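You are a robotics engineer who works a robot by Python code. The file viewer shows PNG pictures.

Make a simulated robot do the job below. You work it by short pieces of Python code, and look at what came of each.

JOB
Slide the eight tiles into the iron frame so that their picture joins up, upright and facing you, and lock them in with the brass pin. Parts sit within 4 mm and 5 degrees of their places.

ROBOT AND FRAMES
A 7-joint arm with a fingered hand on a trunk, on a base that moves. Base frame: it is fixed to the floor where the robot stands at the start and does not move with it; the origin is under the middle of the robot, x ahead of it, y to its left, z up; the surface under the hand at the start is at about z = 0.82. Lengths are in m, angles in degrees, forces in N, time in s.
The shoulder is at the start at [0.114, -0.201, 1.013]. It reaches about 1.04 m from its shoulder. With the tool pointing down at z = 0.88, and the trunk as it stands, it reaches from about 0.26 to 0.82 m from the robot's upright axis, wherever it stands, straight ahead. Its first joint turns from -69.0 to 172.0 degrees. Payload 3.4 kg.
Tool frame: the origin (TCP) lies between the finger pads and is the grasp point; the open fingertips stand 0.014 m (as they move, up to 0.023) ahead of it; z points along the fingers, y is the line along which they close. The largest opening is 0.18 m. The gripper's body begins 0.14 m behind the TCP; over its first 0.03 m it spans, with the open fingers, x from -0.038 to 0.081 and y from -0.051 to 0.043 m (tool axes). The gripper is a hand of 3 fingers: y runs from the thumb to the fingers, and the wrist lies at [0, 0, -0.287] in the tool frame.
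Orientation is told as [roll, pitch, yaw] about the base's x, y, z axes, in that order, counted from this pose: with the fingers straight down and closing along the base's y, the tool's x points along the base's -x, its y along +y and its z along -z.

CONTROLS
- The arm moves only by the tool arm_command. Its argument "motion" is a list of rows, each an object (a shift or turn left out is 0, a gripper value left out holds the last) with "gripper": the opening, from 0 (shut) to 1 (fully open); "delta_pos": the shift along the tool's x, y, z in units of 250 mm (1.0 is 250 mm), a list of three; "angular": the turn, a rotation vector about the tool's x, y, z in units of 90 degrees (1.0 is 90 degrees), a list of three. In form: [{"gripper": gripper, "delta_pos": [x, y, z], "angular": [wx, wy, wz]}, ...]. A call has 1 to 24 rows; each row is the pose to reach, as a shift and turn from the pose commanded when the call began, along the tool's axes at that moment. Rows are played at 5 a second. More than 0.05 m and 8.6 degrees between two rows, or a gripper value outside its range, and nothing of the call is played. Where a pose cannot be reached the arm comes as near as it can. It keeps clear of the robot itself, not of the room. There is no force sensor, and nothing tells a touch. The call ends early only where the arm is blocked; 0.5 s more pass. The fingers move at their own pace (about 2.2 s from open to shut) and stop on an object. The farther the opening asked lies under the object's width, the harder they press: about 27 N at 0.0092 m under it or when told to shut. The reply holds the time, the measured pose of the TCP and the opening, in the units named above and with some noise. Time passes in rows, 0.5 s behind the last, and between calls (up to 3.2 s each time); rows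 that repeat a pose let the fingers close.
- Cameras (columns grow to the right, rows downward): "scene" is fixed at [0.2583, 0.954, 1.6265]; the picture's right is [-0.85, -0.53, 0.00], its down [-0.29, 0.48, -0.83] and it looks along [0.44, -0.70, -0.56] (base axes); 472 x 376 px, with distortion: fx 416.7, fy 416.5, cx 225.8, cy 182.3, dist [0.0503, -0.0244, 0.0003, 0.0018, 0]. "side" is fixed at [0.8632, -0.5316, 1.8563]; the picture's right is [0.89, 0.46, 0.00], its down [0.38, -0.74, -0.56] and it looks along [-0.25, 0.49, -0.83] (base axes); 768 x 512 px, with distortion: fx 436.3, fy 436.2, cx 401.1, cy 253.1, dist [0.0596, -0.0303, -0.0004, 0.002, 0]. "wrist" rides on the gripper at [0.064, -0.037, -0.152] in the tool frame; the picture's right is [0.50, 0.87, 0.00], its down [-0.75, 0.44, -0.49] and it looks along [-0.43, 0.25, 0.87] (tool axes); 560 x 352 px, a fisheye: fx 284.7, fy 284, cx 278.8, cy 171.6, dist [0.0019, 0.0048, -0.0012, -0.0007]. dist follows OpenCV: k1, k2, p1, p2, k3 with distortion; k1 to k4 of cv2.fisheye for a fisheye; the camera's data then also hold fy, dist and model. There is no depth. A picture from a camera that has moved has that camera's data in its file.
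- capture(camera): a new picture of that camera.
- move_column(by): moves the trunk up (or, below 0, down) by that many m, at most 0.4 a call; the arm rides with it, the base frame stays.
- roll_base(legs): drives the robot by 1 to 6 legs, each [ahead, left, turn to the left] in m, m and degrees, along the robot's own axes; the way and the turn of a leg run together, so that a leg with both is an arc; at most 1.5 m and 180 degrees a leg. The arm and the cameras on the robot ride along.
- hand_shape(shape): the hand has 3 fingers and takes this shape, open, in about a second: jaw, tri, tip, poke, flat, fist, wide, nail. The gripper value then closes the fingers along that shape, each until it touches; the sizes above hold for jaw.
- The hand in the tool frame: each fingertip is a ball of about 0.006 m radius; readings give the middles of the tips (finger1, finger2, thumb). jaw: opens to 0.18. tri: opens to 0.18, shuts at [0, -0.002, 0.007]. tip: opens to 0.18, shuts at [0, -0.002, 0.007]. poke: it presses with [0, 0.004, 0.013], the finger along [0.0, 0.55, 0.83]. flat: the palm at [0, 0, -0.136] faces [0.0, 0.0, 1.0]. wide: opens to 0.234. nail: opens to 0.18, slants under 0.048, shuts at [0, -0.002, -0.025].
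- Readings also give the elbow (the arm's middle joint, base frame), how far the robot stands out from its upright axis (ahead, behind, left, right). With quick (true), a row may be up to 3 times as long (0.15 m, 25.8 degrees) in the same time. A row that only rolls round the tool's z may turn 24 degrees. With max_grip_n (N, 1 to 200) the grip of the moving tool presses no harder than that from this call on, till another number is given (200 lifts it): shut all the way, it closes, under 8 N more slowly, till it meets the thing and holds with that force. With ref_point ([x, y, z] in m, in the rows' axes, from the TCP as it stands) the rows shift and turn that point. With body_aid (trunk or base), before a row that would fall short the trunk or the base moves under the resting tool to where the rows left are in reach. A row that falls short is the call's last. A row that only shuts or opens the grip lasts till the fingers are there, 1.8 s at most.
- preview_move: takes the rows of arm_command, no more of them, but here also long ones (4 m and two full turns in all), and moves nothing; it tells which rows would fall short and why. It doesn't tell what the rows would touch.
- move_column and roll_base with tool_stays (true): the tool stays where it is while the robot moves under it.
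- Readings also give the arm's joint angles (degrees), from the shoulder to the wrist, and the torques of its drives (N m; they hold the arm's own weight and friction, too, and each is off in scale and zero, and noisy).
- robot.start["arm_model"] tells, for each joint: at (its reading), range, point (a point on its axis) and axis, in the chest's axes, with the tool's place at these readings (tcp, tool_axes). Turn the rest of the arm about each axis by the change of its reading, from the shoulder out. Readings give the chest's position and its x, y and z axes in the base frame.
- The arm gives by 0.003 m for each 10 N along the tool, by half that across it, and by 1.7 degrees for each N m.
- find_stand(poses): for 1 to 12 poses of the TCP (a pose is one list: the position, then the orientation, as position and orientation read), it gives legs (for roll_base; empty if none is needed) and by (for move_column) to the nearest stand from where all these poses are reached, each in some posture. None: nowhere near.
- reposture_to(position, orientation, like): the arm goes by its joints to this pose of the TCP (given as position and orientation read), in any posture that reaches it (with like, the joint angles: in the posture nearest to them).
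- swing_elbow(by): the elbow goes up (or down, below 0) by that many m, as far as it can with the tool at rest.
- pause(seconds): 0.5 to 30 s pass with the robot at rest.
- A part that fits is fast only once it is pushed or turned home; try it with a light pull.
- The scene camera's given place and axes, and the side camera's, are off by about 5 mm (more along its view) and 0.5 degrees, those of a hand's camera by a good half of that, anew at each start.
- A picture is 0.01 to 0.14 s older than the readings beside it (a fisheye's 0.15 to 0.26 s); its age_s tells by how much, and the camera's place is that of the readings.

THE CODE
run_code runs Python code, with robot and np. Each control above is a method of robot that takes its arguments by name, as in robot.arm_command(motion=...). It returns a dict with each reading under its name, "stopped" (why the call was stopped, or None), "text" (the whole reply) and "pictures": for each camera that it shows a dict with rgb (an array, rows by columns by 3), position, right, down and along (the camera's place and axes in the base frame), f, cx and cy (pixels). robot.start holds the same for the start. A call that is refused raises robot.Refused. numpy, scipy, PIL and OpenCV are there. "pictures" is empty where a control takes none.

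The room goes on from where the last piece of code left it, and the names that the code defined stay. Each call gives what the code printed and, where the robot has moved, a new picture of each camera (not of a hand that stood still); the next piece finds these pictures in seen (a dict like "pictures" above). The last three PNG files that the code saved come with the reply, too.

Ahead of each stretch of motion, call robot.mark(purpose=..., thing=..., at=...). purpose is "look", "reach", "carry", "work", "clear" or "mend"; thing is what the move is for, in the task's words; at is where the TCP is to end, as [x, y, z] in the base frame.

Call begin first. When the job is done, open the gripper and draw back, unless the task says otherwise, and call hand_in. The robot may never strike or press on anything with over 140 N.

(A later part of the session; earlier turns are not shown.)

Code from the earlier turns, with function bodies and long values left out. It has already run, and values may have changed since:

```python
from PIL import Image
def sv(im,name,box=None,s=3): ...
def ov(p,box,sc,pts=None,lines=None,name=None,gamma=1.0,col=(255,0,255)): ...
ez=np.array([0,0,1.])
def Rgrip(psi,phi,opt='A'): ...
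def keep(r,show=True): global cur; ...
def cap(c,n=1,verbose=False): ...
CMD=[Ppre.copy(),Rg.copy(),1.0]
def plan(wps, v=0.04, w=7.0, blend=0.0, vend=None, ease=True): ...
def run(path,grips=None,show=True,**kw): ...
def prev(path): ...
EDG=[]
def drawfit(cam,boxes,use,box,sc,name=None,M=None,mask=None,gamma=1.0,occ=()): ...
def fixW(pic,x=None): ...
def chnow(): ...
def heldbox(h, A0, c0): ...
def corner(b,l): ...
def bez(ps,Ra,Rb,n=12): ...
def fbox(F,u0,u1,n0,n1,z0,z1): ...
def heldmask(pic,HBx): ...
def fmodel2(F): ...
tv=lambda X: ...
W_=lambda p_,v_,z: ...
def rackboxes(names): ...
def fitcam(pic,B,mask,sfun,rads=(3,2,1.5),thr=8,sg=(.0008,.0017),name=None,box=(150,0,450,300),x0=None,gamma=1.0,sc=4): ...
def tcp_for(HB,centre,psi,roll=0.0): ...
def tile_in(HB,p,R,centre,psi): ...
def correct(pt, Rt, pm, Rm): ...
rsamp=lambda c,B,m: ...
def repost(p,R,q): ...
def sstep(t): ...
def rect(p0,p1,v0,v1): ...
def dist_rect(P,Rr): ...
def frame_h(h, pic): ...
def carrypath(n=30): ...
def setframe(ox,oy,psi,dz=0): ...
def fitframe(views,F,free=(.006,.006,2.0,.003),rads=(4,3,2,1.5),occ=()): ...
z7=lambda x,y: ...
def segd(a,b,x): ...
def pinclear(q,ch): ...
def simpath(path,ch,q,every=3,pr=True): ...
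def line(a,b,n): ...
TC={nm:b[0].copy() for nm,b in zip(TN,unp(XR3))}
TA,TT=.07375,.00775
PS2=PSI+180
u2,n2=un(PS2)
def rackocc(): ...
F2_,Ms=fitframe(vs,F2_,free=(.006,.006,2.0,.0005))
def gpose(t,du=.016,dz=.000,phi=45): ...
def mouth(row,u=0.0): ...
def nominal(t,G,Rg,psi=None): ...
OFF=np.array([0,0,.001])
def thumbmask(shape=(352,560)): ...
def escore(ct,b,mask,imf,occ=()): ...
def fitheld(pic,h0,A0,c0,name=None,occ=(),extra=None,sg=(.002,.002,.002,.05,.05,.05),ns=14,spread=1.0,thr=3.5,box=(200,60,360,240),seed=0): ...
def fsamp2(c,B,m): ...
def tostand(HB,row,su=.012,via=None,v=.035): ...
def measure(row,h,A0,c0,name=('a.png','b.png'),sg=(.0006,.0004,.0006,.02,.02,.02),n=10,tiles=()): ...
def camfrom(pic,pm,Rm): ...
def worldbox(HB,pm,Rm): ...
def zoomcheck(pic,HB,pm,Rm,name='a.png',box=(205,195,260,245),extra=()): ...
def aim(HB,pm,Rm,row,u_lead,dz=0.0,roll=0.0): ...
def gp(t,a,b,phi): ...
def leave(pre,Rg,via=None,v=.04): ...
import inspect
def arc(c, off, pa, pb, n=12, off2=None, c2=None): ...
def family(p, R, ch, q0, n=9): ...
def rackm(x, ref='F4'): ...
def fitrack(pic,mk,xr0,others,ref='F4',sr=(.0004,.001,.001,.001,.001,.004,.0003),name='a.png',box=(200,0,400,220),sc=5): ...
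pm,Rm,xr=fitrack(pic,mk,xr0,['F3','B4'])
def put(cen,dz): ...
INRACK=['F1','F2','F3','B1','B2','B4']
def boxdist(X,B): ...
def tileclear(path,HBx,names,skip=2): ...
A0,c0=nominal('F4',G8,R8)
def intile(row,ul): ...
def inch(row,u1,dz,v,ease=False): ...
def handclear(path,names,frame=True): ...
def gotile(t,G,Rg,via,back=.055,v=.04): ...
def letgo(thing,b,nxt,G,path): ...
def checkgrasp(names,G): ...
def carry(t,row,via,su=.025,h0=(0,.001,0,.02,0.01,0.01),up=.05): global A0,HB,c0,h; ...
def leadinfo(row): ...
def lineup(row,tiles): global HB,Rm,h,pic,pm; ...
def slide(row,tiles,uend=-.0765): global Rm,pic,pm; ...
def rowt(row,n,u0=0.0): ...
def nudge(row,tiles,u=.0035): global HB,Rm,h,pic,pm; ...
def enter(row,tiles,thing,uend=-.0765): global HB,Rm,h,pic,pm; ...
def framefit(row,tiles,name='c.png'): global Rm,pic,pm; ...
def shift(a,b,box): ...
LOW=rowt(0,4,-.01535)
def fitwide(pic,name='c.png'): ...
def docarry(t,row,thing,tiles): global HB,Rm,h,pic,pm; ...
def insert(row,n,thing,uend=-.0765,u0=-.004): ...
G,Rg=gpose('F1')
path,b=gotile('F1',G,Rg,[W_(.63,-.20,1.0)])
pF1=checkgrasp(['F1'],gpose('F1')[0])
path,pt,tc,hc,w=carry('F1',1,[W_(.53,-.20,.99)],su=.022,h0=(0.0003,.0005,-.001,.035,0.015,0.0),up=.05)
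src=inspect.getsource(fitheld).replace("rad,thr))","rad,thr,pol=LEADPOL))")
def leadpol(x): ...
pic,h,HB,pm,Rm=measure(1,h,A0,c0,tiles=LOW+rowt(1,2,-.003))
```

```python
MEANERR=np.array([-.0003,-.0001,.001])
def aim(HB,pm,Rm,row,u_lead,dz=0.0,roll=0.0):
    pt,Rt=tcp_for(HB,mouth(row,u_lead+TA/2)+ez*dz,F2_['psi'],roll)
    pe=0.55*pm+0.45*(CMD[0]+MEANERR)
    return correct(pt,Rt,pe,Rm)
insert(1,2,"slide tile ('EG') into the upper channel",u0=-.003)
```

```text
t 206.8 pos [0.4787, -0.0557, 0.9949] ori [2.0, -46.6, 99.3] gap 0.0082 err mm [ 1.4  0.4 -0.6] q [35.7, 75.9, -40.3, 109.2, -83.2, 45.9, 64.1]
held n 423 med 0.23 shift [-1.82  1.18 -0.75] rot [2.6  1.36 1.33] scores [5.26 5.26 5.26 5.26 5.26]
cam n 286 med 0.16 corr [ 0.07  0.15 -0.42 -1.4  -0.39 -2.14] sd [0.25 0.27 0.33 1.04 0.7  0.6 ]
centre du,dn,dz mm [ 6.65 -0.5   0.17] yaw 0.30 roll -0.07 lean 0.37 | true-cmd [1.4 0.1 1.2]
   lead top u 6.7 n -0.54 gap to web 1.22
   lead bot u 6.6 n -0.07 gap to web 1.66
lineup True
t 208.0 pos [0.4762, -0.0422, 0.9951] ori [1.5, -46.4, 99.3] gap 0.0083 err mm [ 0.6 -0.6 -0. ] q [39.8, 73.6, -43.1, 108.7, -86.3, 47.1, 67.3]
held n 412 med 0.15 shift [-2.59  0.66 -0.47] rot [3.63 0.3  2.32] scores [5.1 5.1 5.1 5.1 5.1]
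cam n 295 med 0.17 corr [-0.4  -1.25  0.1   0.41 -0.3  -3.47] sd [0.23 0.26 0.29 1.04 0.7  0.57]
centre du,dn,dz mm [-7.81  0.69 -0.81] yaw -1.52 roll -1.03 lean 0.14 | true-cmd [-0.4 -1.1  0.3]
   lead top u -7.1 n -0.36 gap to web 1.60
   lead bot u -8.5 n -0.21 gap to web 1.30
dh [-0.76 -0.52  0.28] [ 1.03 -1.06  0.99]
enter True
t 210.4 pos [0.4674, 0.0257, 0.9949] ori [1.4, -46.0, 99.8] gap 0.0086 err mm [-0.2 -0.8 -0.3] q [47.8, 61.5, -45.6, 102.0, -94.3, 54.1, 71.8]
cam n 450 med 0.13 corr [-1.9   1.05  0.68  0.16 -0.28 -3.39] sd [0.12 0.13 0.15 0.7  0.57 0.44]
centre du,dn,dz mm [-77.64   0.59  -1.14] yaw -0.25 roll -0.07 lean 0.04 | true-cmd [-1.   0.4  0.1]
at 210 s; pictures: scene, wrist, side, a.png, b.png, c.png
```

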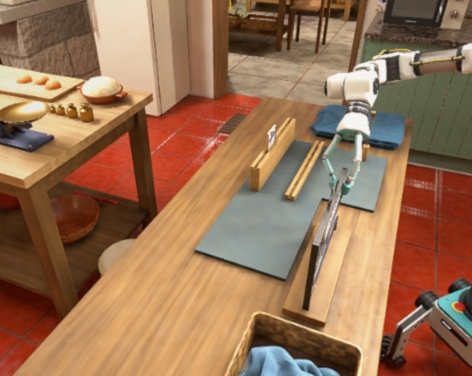

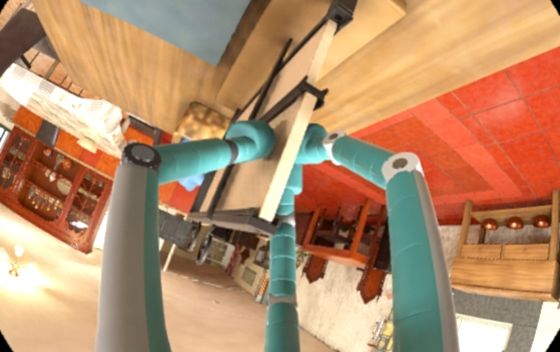

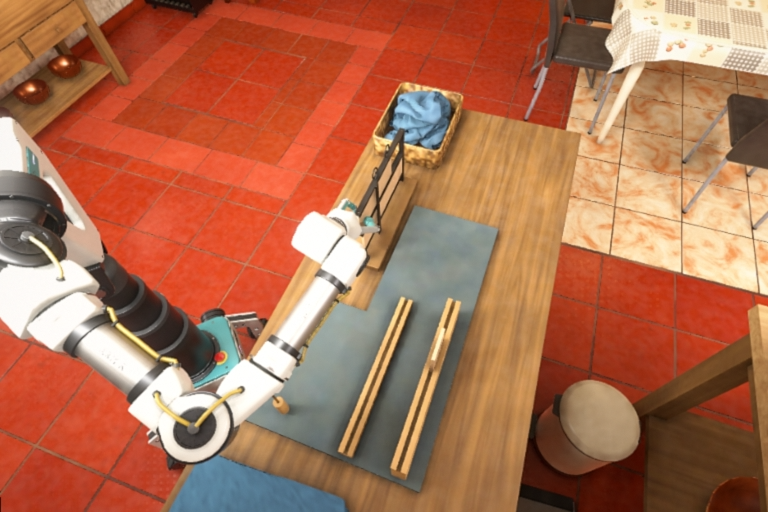

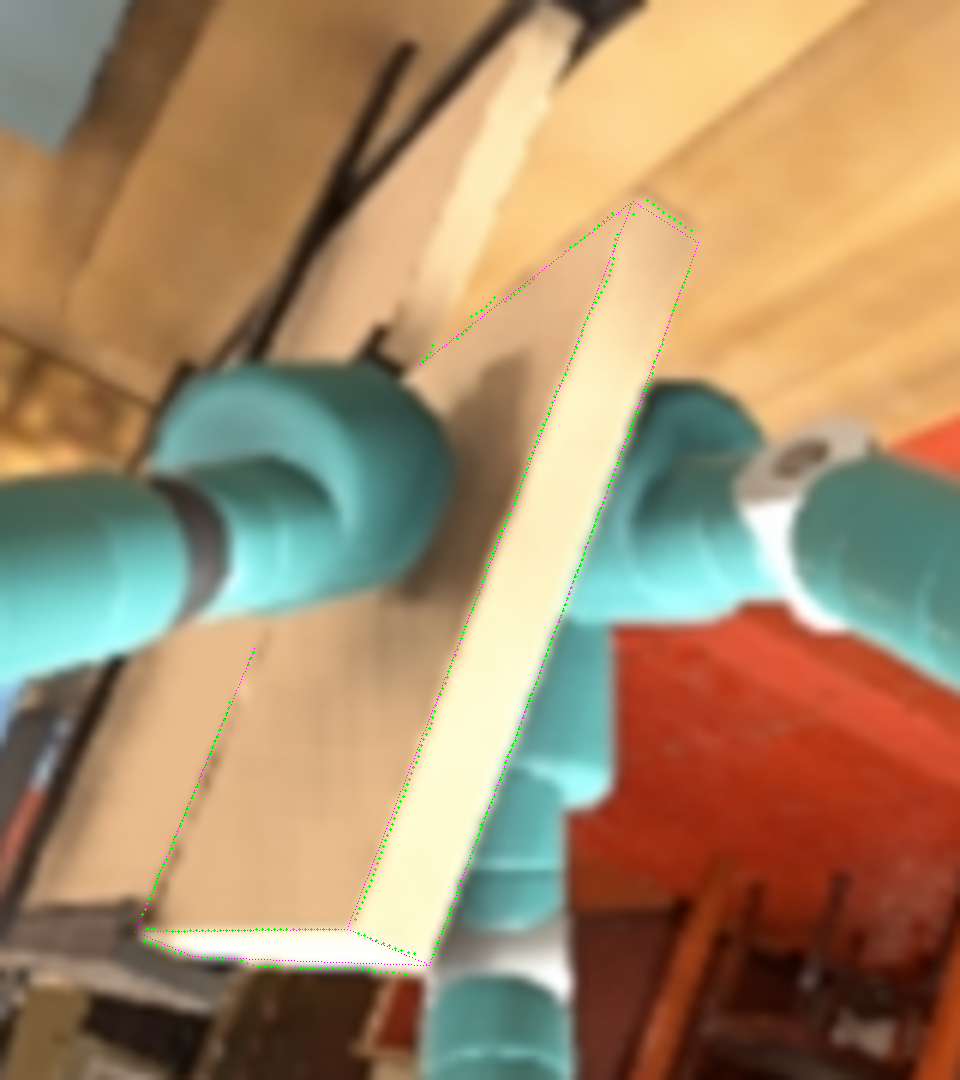

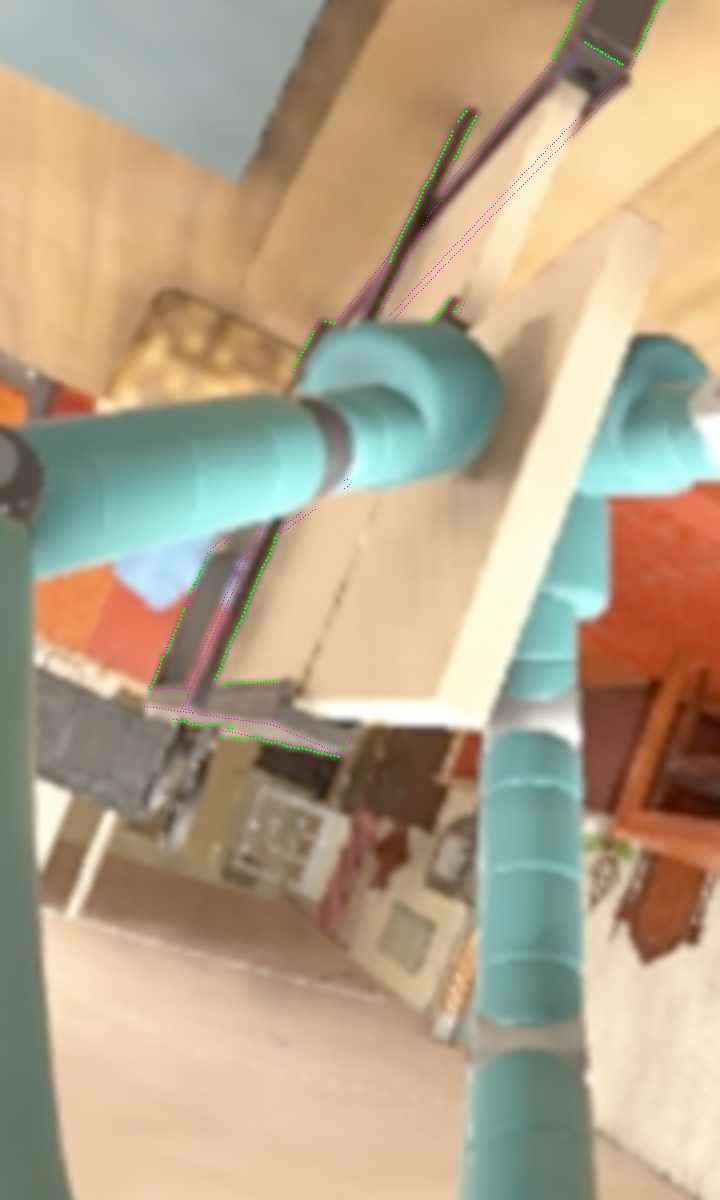

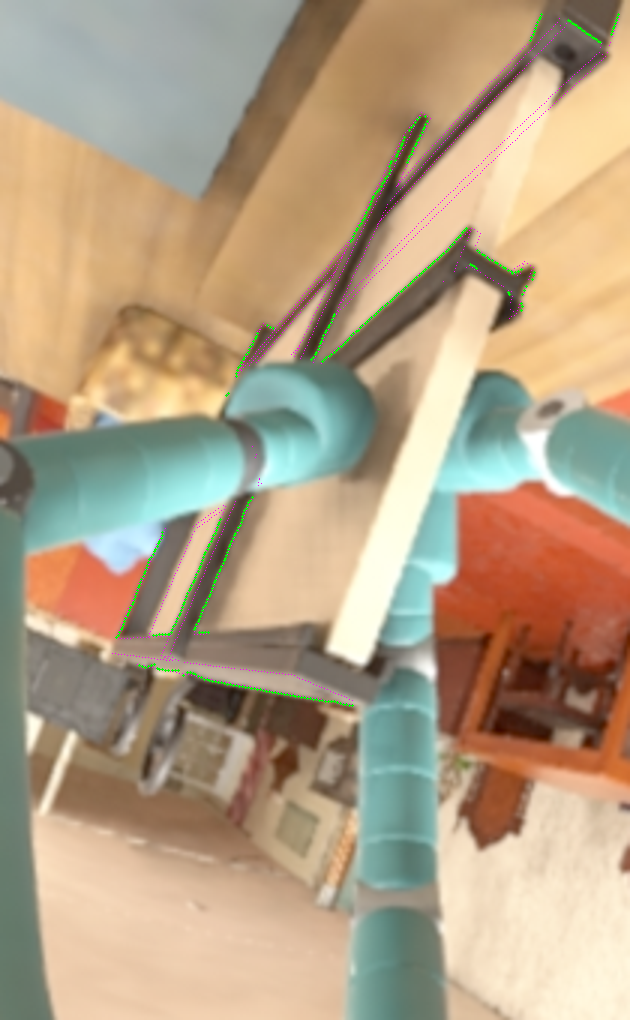

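```python
ch=chnow(); q0=np.array(cur['joint angles'])
for ph in(70,78):
    G,Rg=gp('B2',0,.008,ph); print('grasp',ph,handclear([(G,Rg),(G-Rg[:,2]*.04,Rg)],['B2']))
    for q,m,el,e in family(G,Rg,ch,[40,80,-60,60,-20,50,-10],3): print('  ',np.round(q),'m%.0f e%.4f pin %.3f'%(m,e,pinclear(q,ch)),np.round(np.r_[tv(el),el[2]],2))
    for u_ in(.06,-.058):
        p=mouth(1,u_)+n2*.004; R=Rgrip(F2_['psi'],ph-90); print(' frame',u_)
        for q,m,el,e in family(p,R,ch,[75,60,-70,100,-100,100,80],4): print('  ',np.round(q),'m%.0f e%.4f'%(m,e),np.round(np.r_[tv(el),el[2]],2))
```

```text
grasp 70 [10 10]
   [ 21.  67. -28.  52. -27.  64. -11.] m50 e0.0000 pin 0.107 [ 0.41 -0.66  1.12]
   [ 24.  70. -38.  54. -19.  62. -15.] m52 e0.0000 pin 0.114 [ 0.41 -0.66  1.14]
   [ 29.  72. -48.  55. -12.  61. -18.] m53 e0.0000 pin 0.119 [ 0.42 -0.67  1.15]
   [ 34.  74. -58.  56.  -6.  59. -21.] m54 e0.0000 pin 0.123 [ 0.42 -0.67  1.17]
   [ 41.  76. -69.  58.  -0.  59. -24.] m56 e0.0000 pin 0.126 [ 0.42 -0.67  1.18]
   [ 48.  77. -79.  59.   5.  58. -26.] m57 e0.0000 pin 0.128 [ 0.43 -0.67  1.19]
   [ 56.  78. -90.  60.   9.  58. -28.] m57 e0.0000 pin 0.130 [ 0.43 -0.67  1.2 ]
 frame 0.06
   [  85.   35.  -78.   72. -100.  115.   82.] m0 e0.0152 [ 0.46 -0.37  1.24]
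   [  85.   35.  -78.   72. -100.  115.   82.] m0 e0.0151 [ 0.46 -0.37  1.24]
   [  85.   35.  -78.   72. -100.  115.   82.] m0 e0.0145 [ 0.46 -0.37  1.24]
   [  85.   35.  -78.   72. -100.  115.   82.] m0 e0.0120 [ 0.46 -0.37  1.24]
   [ 87.  35. -81.  72. -98. 115.  83.] m0 e0.0002 [ 0.46 -0.37  1.24]
   [ 92.  35. -90.  72. -92. 110.  83.] m5 e0.0000 [ 0.46 -0.37  1.27]
   [  98.   35. -100.   72.  -85.  105.   83.] m10 e0.0000 [ 0.46 -0.37  1.3 ]
   [ 103.   34. -110.   72.  -79.  100.   82.] m15 e0.0000 [ 0.46 -0.37  1.32]
   [ 108.   32. -120.   72.  -72.   95.   81.] m20 e0.0000 [ 0.45 -0.36  1.35]
 frame -0.058
   [  84.   13.  -65.   41. -119.  115.   70.] m0 e0.0350 [ 0.39 -0.24  1.23]
   [  84.   13.  -66.   41. -118.  115.   70.] m0 e0.0316 [ 0.39 -0.24  1.23]
   [  85.   13.  -68.   41. -117.  115.   70.] m0 e0.0254 [ 0.39 -0.24  1.23]
   [  86.   14.  -71.   41. -113.  115.   71.] m0 e0.0138 [ 0.39 -0.25  1.24]
   [  88.   14.  -77.   41. -107.  114.   71.] m1 e0.0000 [ 0.4  -0.25  1.25]
   [ 91.  14. -87.  40. -98. 111.  72.] m4 e0.0000 [ 0.4  -0.25  1.27]
   [ 94.  14. -97.  40. -90. 107.  72.] m8 e0.0000 [ 0.4  -0.25  1.28]
   [  98.   13. -107.   40.  -81.  104.   72.] m11 e0.0000 [ 0.39 -0.24  1.3 ]
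   [ 101.   12. -116.   41.  -72.  101.   71.] m14 e0.0000 [ 0.39 -0.24  1.31]
grasp 78 [10 10]
   [ 20.  63. -27.  48. -21.  68. -18.] m46 e0.0000 pin 0.092 [ 0.4  -0.65  1.1 ]
   [ 23.  66. -36.  49. -12.  66. -21.] m47 e0.0000 pin 0.099 [ 0.41 -0.65  1.11]
   [ 26.  69. -46.  51.  -5.  65. -25.] m49 e0.0000 pin 0.104 [ 0.41 -0.66  1.13]
   [ 31.  71. -56.  53.   2.  64. -28.] m51 e0.0000 pin 0.108 [ 0.42 -0.66  1.14]
   [ 36.  73. -67.  54.   9.  63. -31.] m52 e0.0000 pin 0.111 [ 0.42 -0.66  1.16]
   [ 43.  74. -77.  55.  14.  63. -33.] m52 e0.0000 pin 0.114 [ 0.43 -0.66  1.17]
   [ 50.  75. -88.  57.  19.  63. -36.] m52 e0.0000 pin 0.116 [ 0.43 -0.66  1.18]
 frame 0.06
   [  77.   38.  -64.   79. -106.  115.   83.] m0 e0.0137 [ 0.46 -0.4   1.2 ]
   [  77.   38.  -64.   79. -106.  115.   83.] m0 e0.0134 [ 0.46 -0.4   1.2 ]
   [  77.   39.  -64.   79. -106.  115.   83.] m0 e0.0120 [ 0.47 -0.4   1.2 ]
   [  78.   39.  -66.   79. -105.  115.   83.] m0 e0.0047 [ 0.47 -0.4   1.21]
   [  82.   40.  -72.   79. -101.  112.   84.] m3 e0.0000 [ 0.47 -0.41  1.22]
   [ 88.  41. -82.  79. -95. 107.  85.] m8 e0.0000 [ 0.47 -0.41  1.25]
   [ 94.  41. -92.  79. -89. 102.  85.] m13 e0.0000 [ 0.47 -0.41  1.28]
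   [ 100.   40. -102.   79.  -83.   97.   85.] m18 e0.0000 [ 0.47 -0.41  1.31]
   [ 106.   39. -112.   79.  -78.   92.   84.] m23 e0.0000 [ 0.47 -0.41  1.33]
 frame -0.058
   [  79.   19.  -56.   54. -122.  115.   74.] m0 e0.0254 [ 0.41 -0.28  1.2 ]
   [  79.   19.  -57.   54. -121.  115.   74.] m0 e0.0213 [ 0.41 -0.28  1.2 ]
   [  80.   19.  -59.   54. -119.  115.   74.] m0 e0.0114 [ 0.42 -0.28  1.21]
   [  82.   20.  -65.   53. -114.  114.   75.] m1 e0.0000 [ 0.42 -0.28  1.22]
   [  86.   21.  -74.   53. -105.  110.   77.] m5 e0.0000 [ 0.42 -0.29  1.24]
   [ 90.  22. -84.  53. -97. 106.  77.] m9 e0.0000 [ 0.43 -0.29  1.26]
   [ 94.  22. -94.  53. -89. 101.  77.] m14 e0.0000 [ 0.43 -0.29  1.28]
   [  98.   21. -103.   53.  -81.   97.   77.] m18 e0.0000 [ 0.42 -0.29  1.3 ]
   [ 102.   20. -113.   53.  -73.   93.   76.] m22 e0.0000 [ 0.42 -0.29  1.32]
at 210 s; pictures: none, as the robot has not moved
```

```python
for pa in(55,62):
  for slot in('F1','F2','F3'):
    G,Rg=gp('B2',.008,.008,pa); G2,R2=gp(slot,-.008,.008,pa-90)
    path,b=gotile('B2',G,Rg,[W_(.74,-.27,1.06)])
    q,w=simpath(path,ch,q0,pr=False)
    P2=bez([G,G+ez*.08,G2+ez*.12,G2],Rg,R2,16); q2,w2=simpath(P2,ch,q,pr=False)
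    G3,R3=gpose(slot); q3,w3=simpath(line((G2,R2),(G3,R3),10),ch,q2,pr=False)
    print(pa,slot,np.round(q2),w2,np.round(q3),w3)
```

```text
16 hand [ 12  21  25  39  66  99 124  96  71  49  26   9   9  10  10  10] (array([ 29.6943,  72.9835, -36.4217,  56.4094, -41.3802,  62.244 ,   2.0404]), (38, np.float64(0.062), 47))
55 F1 [  80.   21.  -78.   23. -125.  110.   47.] (4, np.float64(0.114), 64) [ 28.  75. -45.  82. -59.  42.  25.] (7, np.float64(0.067), 42)
16 hand [ 12  21  25  39  66  99 124  96  71  49  26   9   9  10  10  10] (array([ 29.6943,  72.9835, -36.4217,  56.4094, -41.3802,  62.244 ,   2.0404]), (38, np.float64(0.062), 47))
55 F2 [  74.   41.  -74.   52. -122.  115.   55.] (0, np.float64(0.089), 64) [ 24.  89. -58.  88. -29.  35.   0.] (4, np.float64(0.078), 35)
16 hand [ 12  21  25  39  66  99 124  96  71  49  26   9   9  10  10  10] (array([ 29.6943,  72.9835, -36.4217,  56.4094, -41.3802,  62.244 ,   2.0404]), (38, np.float64(0.062), 47))
55 F3 [  69.   55.  -71.   68. -121.  115.   56.] (-1, np.float64(0.081), 64) [ 42.  98. -86.  89. -12.  39. -19.] (5, np.float64(0.096), 39)
16 hand [ 12  21  25  40  66 100 122  95  70  48  23   5   9  10  10  10] (array([ 25.578 ,  72.1666, -36.2282,  55.4022, -30.3336,  61.4614,  -6.2876]), (38, np.float64(0.062), 44))
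62 F1 [  79.   29.  -76.   37. -119.  108.   52.] (7, np.float64(0.11), 61) [ 30.  75. -47.  82. -58.  41.  25.] (10, np.float64(0.068), 41)
16 hand [ 12  21  25  40  66 100 122  95  70  48  23   5   9  10  10  10] (array([ 25.578 ,  72.1666, -36.2282,  55.4022, -30.3336,  61.4614,  -6.2876]), (38, np.float64(0.062), 44))
62 F2 [  73.   46.  -72.   59. -118.  111.   57.] (4, np.float64(0.081), 61) [ 25.  89. -59.  88. -29.  35.   0.] (8, np.float64(0.079), 35)
16 hand [ 12  21  25  40  66 100 122  95  70  48  23   5   9  10  10  10] (array([ 25.578 ,  72.1666, -36.2282,  55.4022, -30.3336,  61.4614,  -6.2876]), (38, np.float64(0.062), 44))
62 F3 [  65.   59.  -65.   73. -118.  112.   56.] (3, np.float64(0.091), 61) [ 40.  98. -84.  89. -11.  39. -20.] (9, np.float64(0.101), 39)
at 210 s; pictures: none, as the robot has not moved
```

```python
G,Rg=gp('B2',.008,.008,62)
path,b=gotile('B2',G,Rg,[W_(.78,-.29,1.09)])
print(np.round([np.r_[tv(p),p[2]] for p,R in path],3))
assert handclear(path,INRACK)[2:].min()>=7
r=letgo("tile ('EG') in the frame",b,"tile ('A', right)",G,path)
pB2=checkgrasp(['B2'],G)
```

```text
16 hand [ 12  21  25  40  69 104 122  94  71  47  28  13  10  10  10  10] (array([ 25.0877,  71.8194, -35.0004,  55.2414, -31.2419,  61.7444,  -5.9296]), (38, np.float64(0.062), 46))
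[[ 0.468 -0.04   0.995]
 [ 0.468 -0.065  0.995]
 [ 0.472 -0.091  0.999]
 [ 0.496 -0.118  1.013]
 [ 0.526 -0.142  1.022]
 [ 0.556 -0.166  1.029]
 [ 0.587 -0.19   1.034]
 [ 0.618 -0.214  1.037]
 [ 0.648 -0.239  1.038]
 [ 0.678 -0.265  1.036]
 [ 0.706 -0.291  1.03 ]
 [ 0.732 -0.316  1.014]
 [ 0.743 -0.314  0.985]
 [ 0.743 -0.299  0.972]
 [ 0.742 -0.287  0.964]
 [ 0.742 -0.282  0.962]]
t 216.4 pos [0.7718, -0.1894, 0.9602] ori [0.3, -62.2, 96.7] gap 0.0363 err mm [ 1.1  1.6 -1.3] q [23.3, 72.4, -33.2, 57.1, -31.6, 60.8, -5.3]
cam n 119 med 0.18 corr [ 0.06  0.79  0.75  1.18 -0.35  2.51] sd [0.34 0.58 0.28 1.53 1.38 1.18]
true-G (u,n,z) [-0.9 -1.7 -1.7] [-0.1  -0.05  0.05]
at 216 s; pictures: scene, wrist, side, a.png
```

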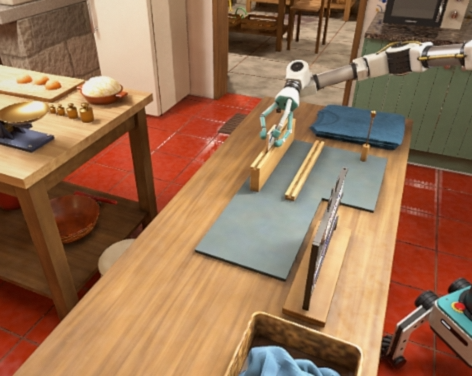

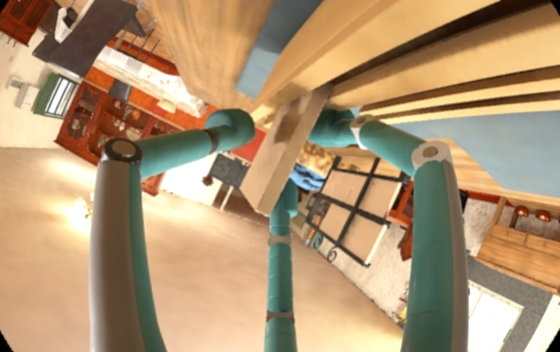

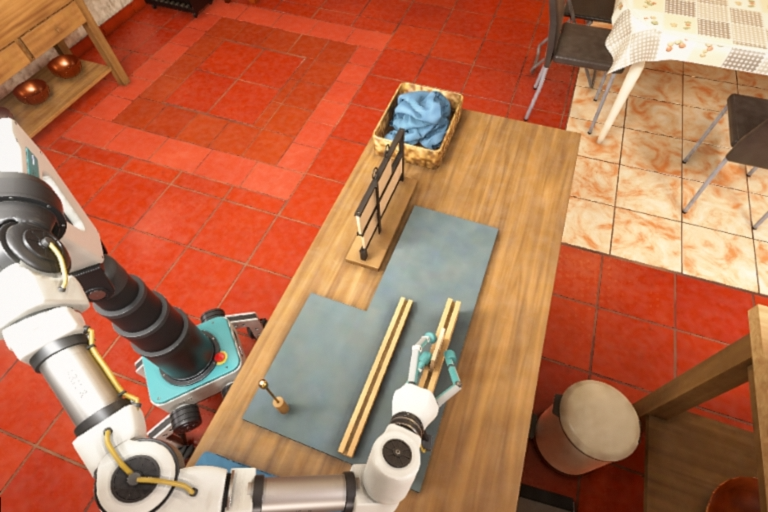

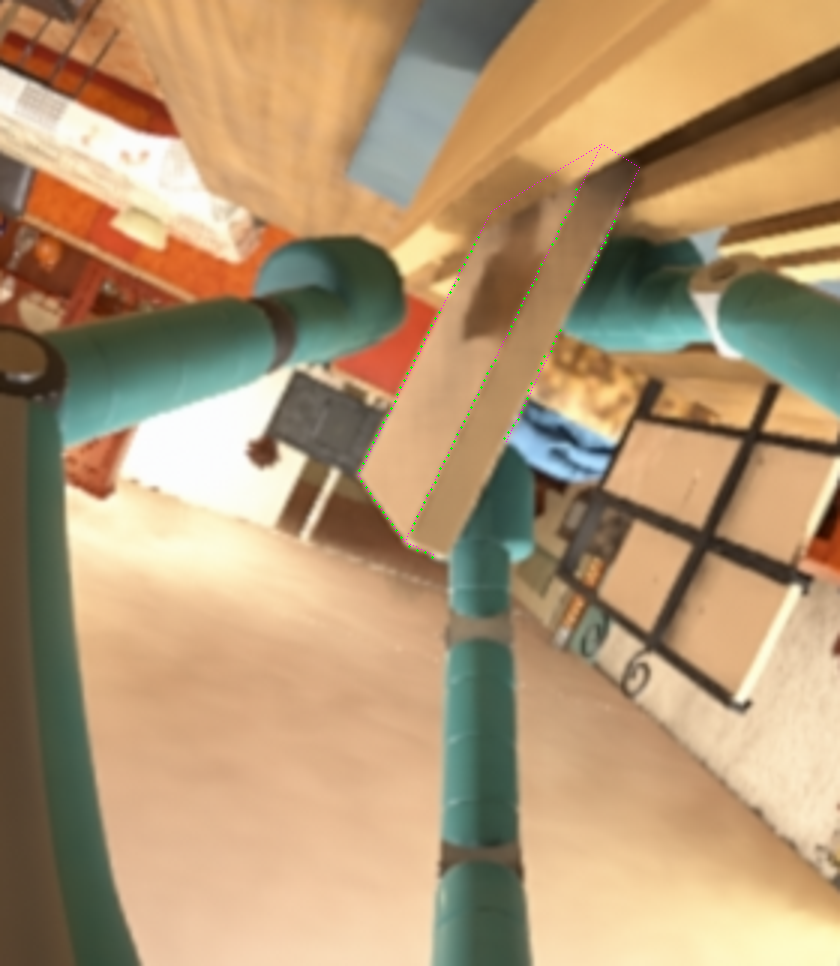

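```python
pB2=cap('wrist',12)
c=fixW(pB2); Bm=fmodel2(F2_)[:14]+LOW+rowt(1,3,-.0039)
a=drawfit(c,Bm,range(len(Bm)),(300,145,410,275),7,gamma=.8); b_=ov(c,(300,145,410,275),7,gamma=.8); Image.fromarray(np.hstack([a,b_])).save('a.png')
TC['S']=TC['F1']+u2*.013
G2,R2=gp('S',-.008,.008,-28); A0,c0=nominal('S',G2,R2); HB=heldbox(np.zeros(6),A0,c0)
p1=CMD[0]+ez*.013; pt=G2+ez*.024-OFF
pts=bez([p1,p1+ez*.05,W_(.66,-.23,1.01),pt+ez*.05,pt],CMD[1],R2,20)
path=plan([(p1,CMD[1],.007)]+[(p,R,.03) for p,R in pts],w=7.5)
print(len(path),tileclear(path,HB,[]),handclear(path,[])); print(simpath(path,chnow(),cur['joint angles'],2)); prev(path)
```

```text
16 [-5  1  9 15 18 21 28 40 53 67 58 48 37 27 19 16] [13 19 29 43 54 64 64 62 61 62 63 66 65 57 44 39]
   [ 0.742 -0.282  0.965] [ 25.  72. -34.  56. -32.  62.  -5.] m53 e0.0000 pin 0.130 [ 0.49 -0.62  1.15]
   [ 0.741 -0.281  0.982] [ 28.  75. -36.  59. -36.  61.   1.] m54 e0.0000 pin 0.142 [ 0.5  -0.62  1.17]
   [ 0.727 -0.271  1.   ] [ 44.  77. -44.  64. -58.  65.  20.] m50 e0.0000 pin 0.162 [ 0.51 -0.61  1.2 ]
   [ 0.7   -0.252  1.002] [ 58.  73. -49.  69. -79.  76.  37.] m39 e0.0000 pin 0.158 [ 0.52 -0.58  1.21]
   [ 0.671 -0.228  0.992] [ 67.  66. -54.  71. -94.  88.  49.] m27 e0.0000 pin 0.133 [ 0.53 -0.53  1.21]
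   [ 0.646 -0.206  0.971] [  74.   56.  -60.   68. -105.   99.   56.] m16 e0.0000 pin 0.107 [ 0.53 -0.46  1.21]
   [ 0.629 -0.189  0.944] [  77.   45.  -67.   59. -113.  107.   57.] m8 e0.0000 pin 0.103 [ 0.52 -0.38  1.2 ]
   [ 0.623 -0.182  0.917] [  79.   34.  -73.   45. -119.  111.   54.] m4 e0.0000 pin 0.126 [ 0.5  -0.32  1.2 ]
   [ 0.623 -0.182  0.912] [  79.   32.  -74.   42. -120.  112.   53.] m3 e0.0000 pin 0.132 [ 0.49 -0.3   1.2 ]
(array([  79.2495,   32.2023,  -74.0553,   42.3088, -120.1698,  111.8234,   53.4979]), (3, np.float64(0.101), 61))
preview: every row is in reach
fingertips at the last pose, as now bent (base frame): [[0.631, -0.129, 0.916], [0.626, -0.093, 0.897], [0.664, -0.107, 0.906]]
at 216 s; pictures: scene, wrist, side, a.png
```

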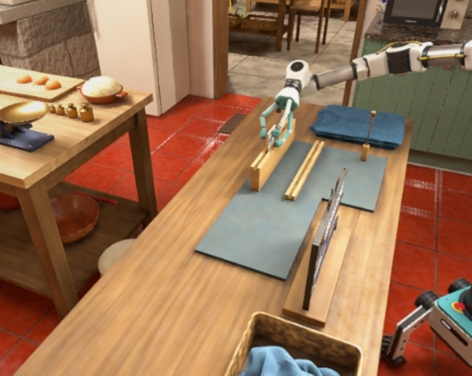

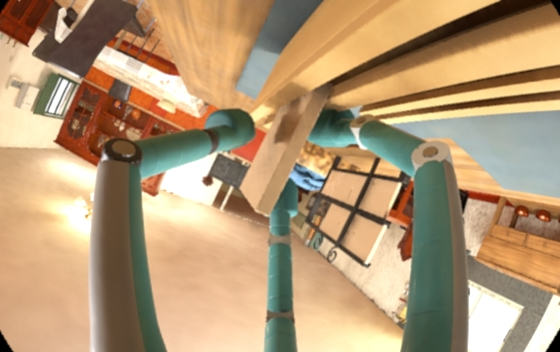

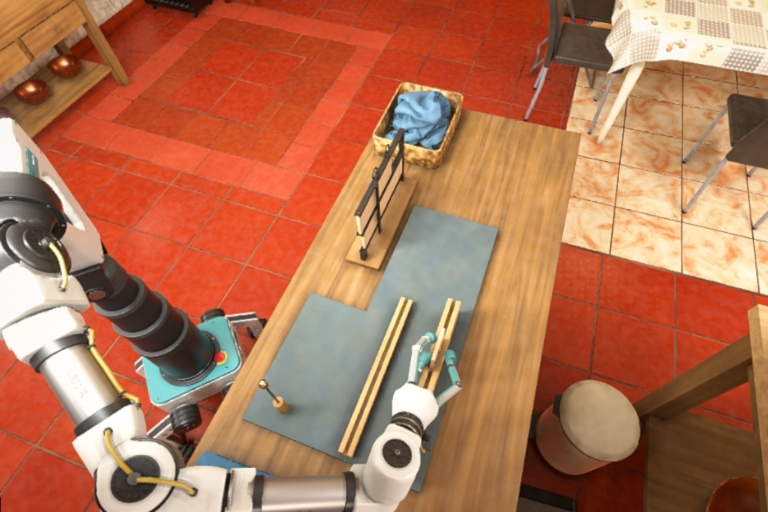

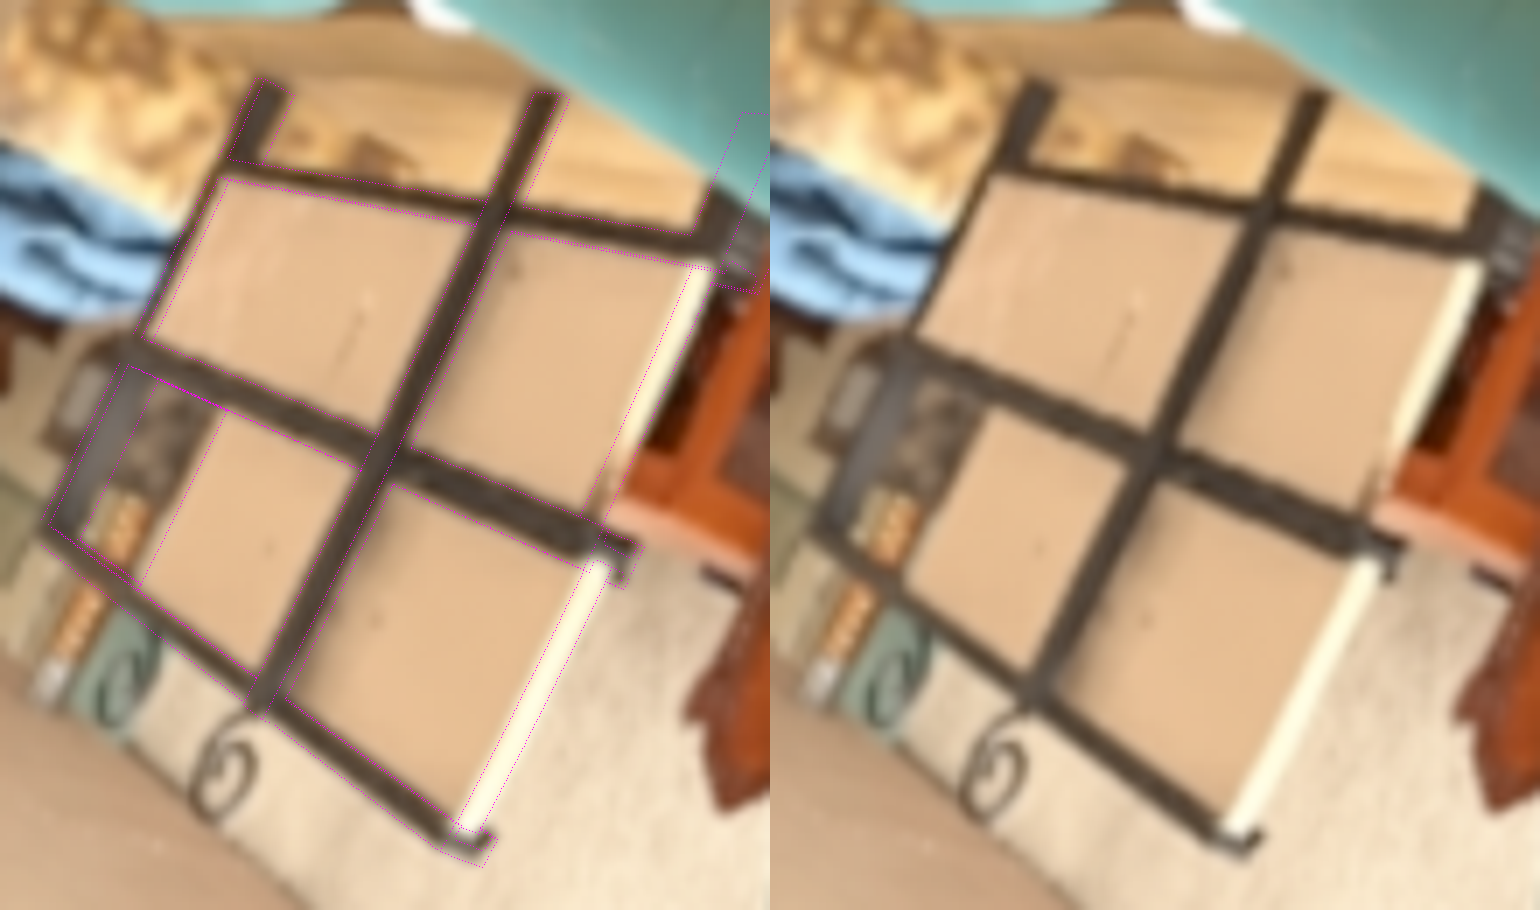

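```python
pts=bez([p1,p1+ez*.075,W_(.66,-.23,1.01),pt+ez*.05,pt],CMD[1],R2,20)
path=plan([(p1,CMD[1],.007)]+[(p,R,.03) for p,R in pts],w=7.5); print(tileclear(path,HB,[]))
run([(CMD[0].copy(),CMD[1].copy())],0.0,show=False)
robot.mark(purpose='carry',thing="tile ('A', right): quarter turn, into the front groove",at=[float(x) for x in G2])
r=run(path,0.0); INRACK.remove('B2')
LEADPOL=None
pic=cap('wrist',10); h,HB=fitwide(pic,'b.png')
def rackm(x,ref='F4'):
    F=dict(ox=TC[ref][0]+n2[0]*x[0],oy=TC[ref][1]+n2[1]*x[0],psi=PS2+x[6]*100)
    return [fbox(F,-.291-x[5],x[5],x[1],x[2],x[4],x[3]),fbox(F,-.291-x[5],x[5],-x[2],-x[1],x[4],x[3])]
pm,Rm,xr3=fitrack(pic,heldmask(pic,HB),xr,[],sr=(.0002,.0001,.0002,.0002,.0002,.0005,.0003),box=(150,0,400,352),sc=3)
cen=TC['S']+n2*xr3[0]
print('true-cmd',np.round(np.array([u2,n2,ez])@(pm-CMD[0])*1000,1)); print(tile_in(HB,pm,Rm,cen,PS2))
```

```text
[-5  1 13 24 29 30 34 43 54 67 61 49 38 27 19 16]
t 222.6 pos [0.6405, -0.105, 0.912] ori [0.1, 28.0, 96.8] gap 0.0104 err mm [ 0.5  1.3 -0.4] q [78.6, 33.3, -73.0, 44.7, -120.6, 112.5, 54.7]
held n 174 med 0.52 shift [-3.37  0.34 -2.05] rot [-1.2  -4.02 -6.96] scores [3.   2.84 2.8  2.72 2.72]
held n 411 med 0.14 shift [-2.12  1.17 -1.7 ] rot [ 1.48 -1.72  6.32] scores [5.78 5.78 5.77 5.77 5.12]
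held n 411 med 0.14 shift [-2.11  1.17 -1.7 ] rot [ 1.48 -1.72  6.32] scores [5.81 5.81 5.81 5.81 5.81]
n 507 med 0.18 cam [-0.67  0.47  0.48 -0.21 -0.37 -0.68] rack [ -0.1    4.8   15.8  851.96 844.45  48.83  -0.  ]
true-cmd [-1.3  0.2 -0.5]
centre du,dn,dz mm [-4.    1.47 23.05] yaw -4.92 roll -1.85 lean -4.23
at 223 s; pictures: scene, wrist, side, b.png, a.png
```

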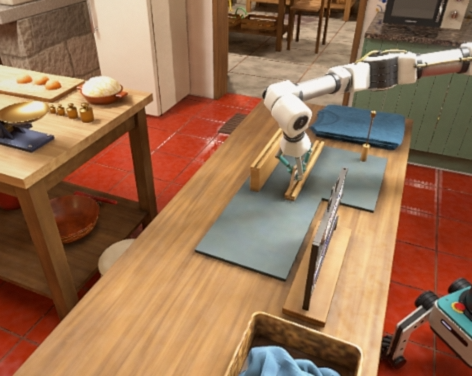

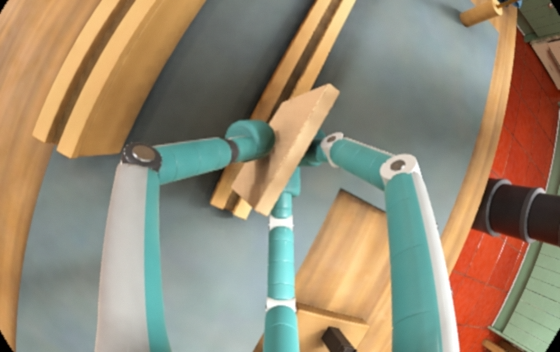

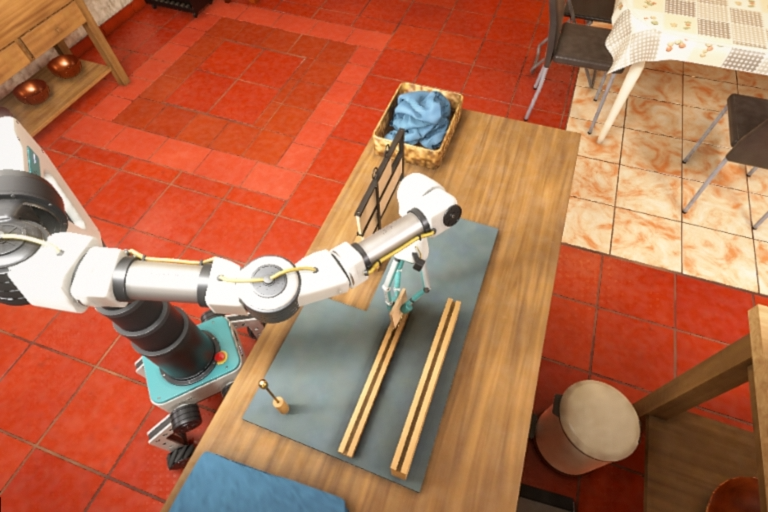

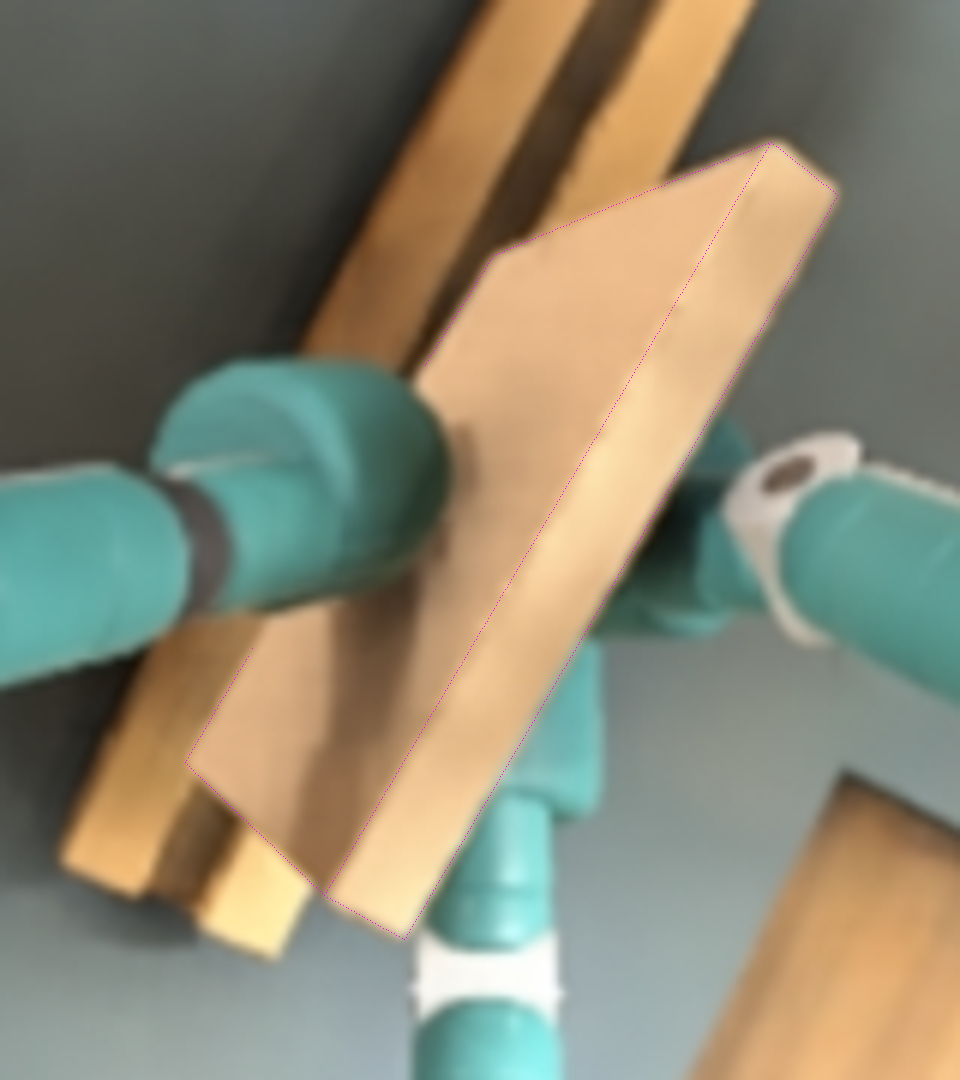

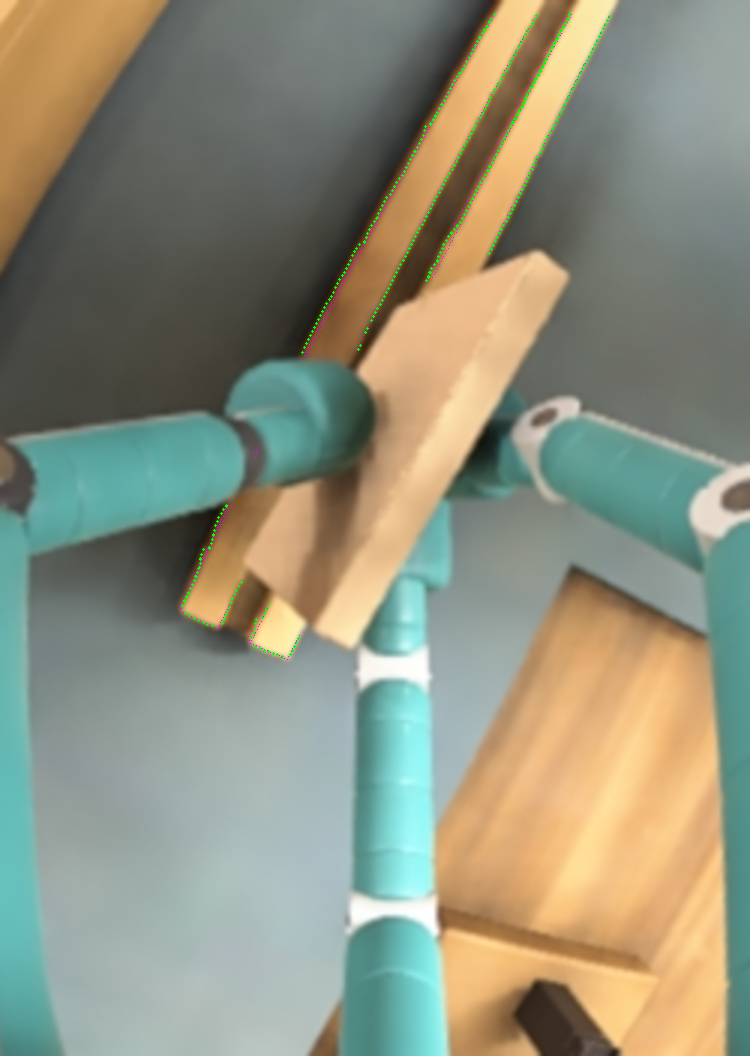

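```python
cen=TC['S']+n2*xr3[0]-u2*.004
a_=put(cen,.012); path=plan([(a_[0],a_[1],.005)],w=2.8)
print(len(path),simpath(path+[put(cen,0)],chnow(),cur['joint angles'],2))
r=run(path,0.0)
def rackmeas(occ=()):
    global pic,h,HB,pm,Rm
    pic=cap('wrist',8)
    h,HB=fitheld(pic,h,A0,c0,name='b.png',sg=(.0006,.0004,.0006,.02,.02,.02),spread=.4,ns=6,occ=occ)
    pm,Rm,_=fitrack(pic,heldmask(pic,HB),xr3,[],sr=(.00005,.0001,.0001,.0001,.0001,.0002,.0003),box=(150,0,400,352),sc=3)
    print(tile_in(HB,pm,Rm,cen,PS2),'true-cmd',np.round(np.array([u2,n2,ez])@(pm-CMD[0])*1000,1))
    X=np.array([(pm+Rm@corner(HB,(a,0,-1))-cen)@n2 for a in(-1,1)])*1000; print('bottom n',np.round(X,2)); return X
X=rackmeas()
```

```text
[ 0.623 -0.182  0.91 ] [  78.   33.  -73.   43. -121.  112.   52.] m3 e0.0000 pin 0.132 [ 0.5 -0.3  1.2]
   [ 0.624 -0.182  0.903] [  79.   31.  -74.   39. -121.  112.   46.] m3 e0.0000 pin 0.139 [ 0.49 -0.29  1.2 ]
   [ 0.624 -0.182  0.889] [  78.   30.  -74.   37. -121.  110.   45.] m5 e0.0000 pin 0.137 [ 0.49 -0.29  1.19]
4 (array([  77.7182,   29.7602,  -74.1406,   36.7525, -121.3524,  110.3227,   44.9529]), (3, np.float64(0.132), 110))
t 223.9 pos [0.6424, -0.1063, 0.9015] ori [5.3, 29.6, 104.2] gap 0.0104 err mm [ 0.8 -0.2  0.1] q [78.7, 30.5, -74.2, 38.7, -121.0, 112.2, 45.9]
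held n 384 med 0.11 shift [-2.   1.1 -2. ] rot [ 1.36 -1.66  6.35] scores [5.85 5.85 5.85 5.85 5.85]
n 496 med 0.11 cam [-0.08  1.77  0.66  0.68 -0.8  -4.32] rack [ -0.1    4.84  15.75 851.91 844.48  48.76   0.  ]
centre du,dn,dz mm [ 1.08 -0.22 13.69] yaw -0.36 roll 0.32 lean 0.12 true-cmd [-0.2  0.   0.9]
bottom n [-0.37  0.09]
at 224 s; pictures: scene, wrist, side, b.png, a.png
```

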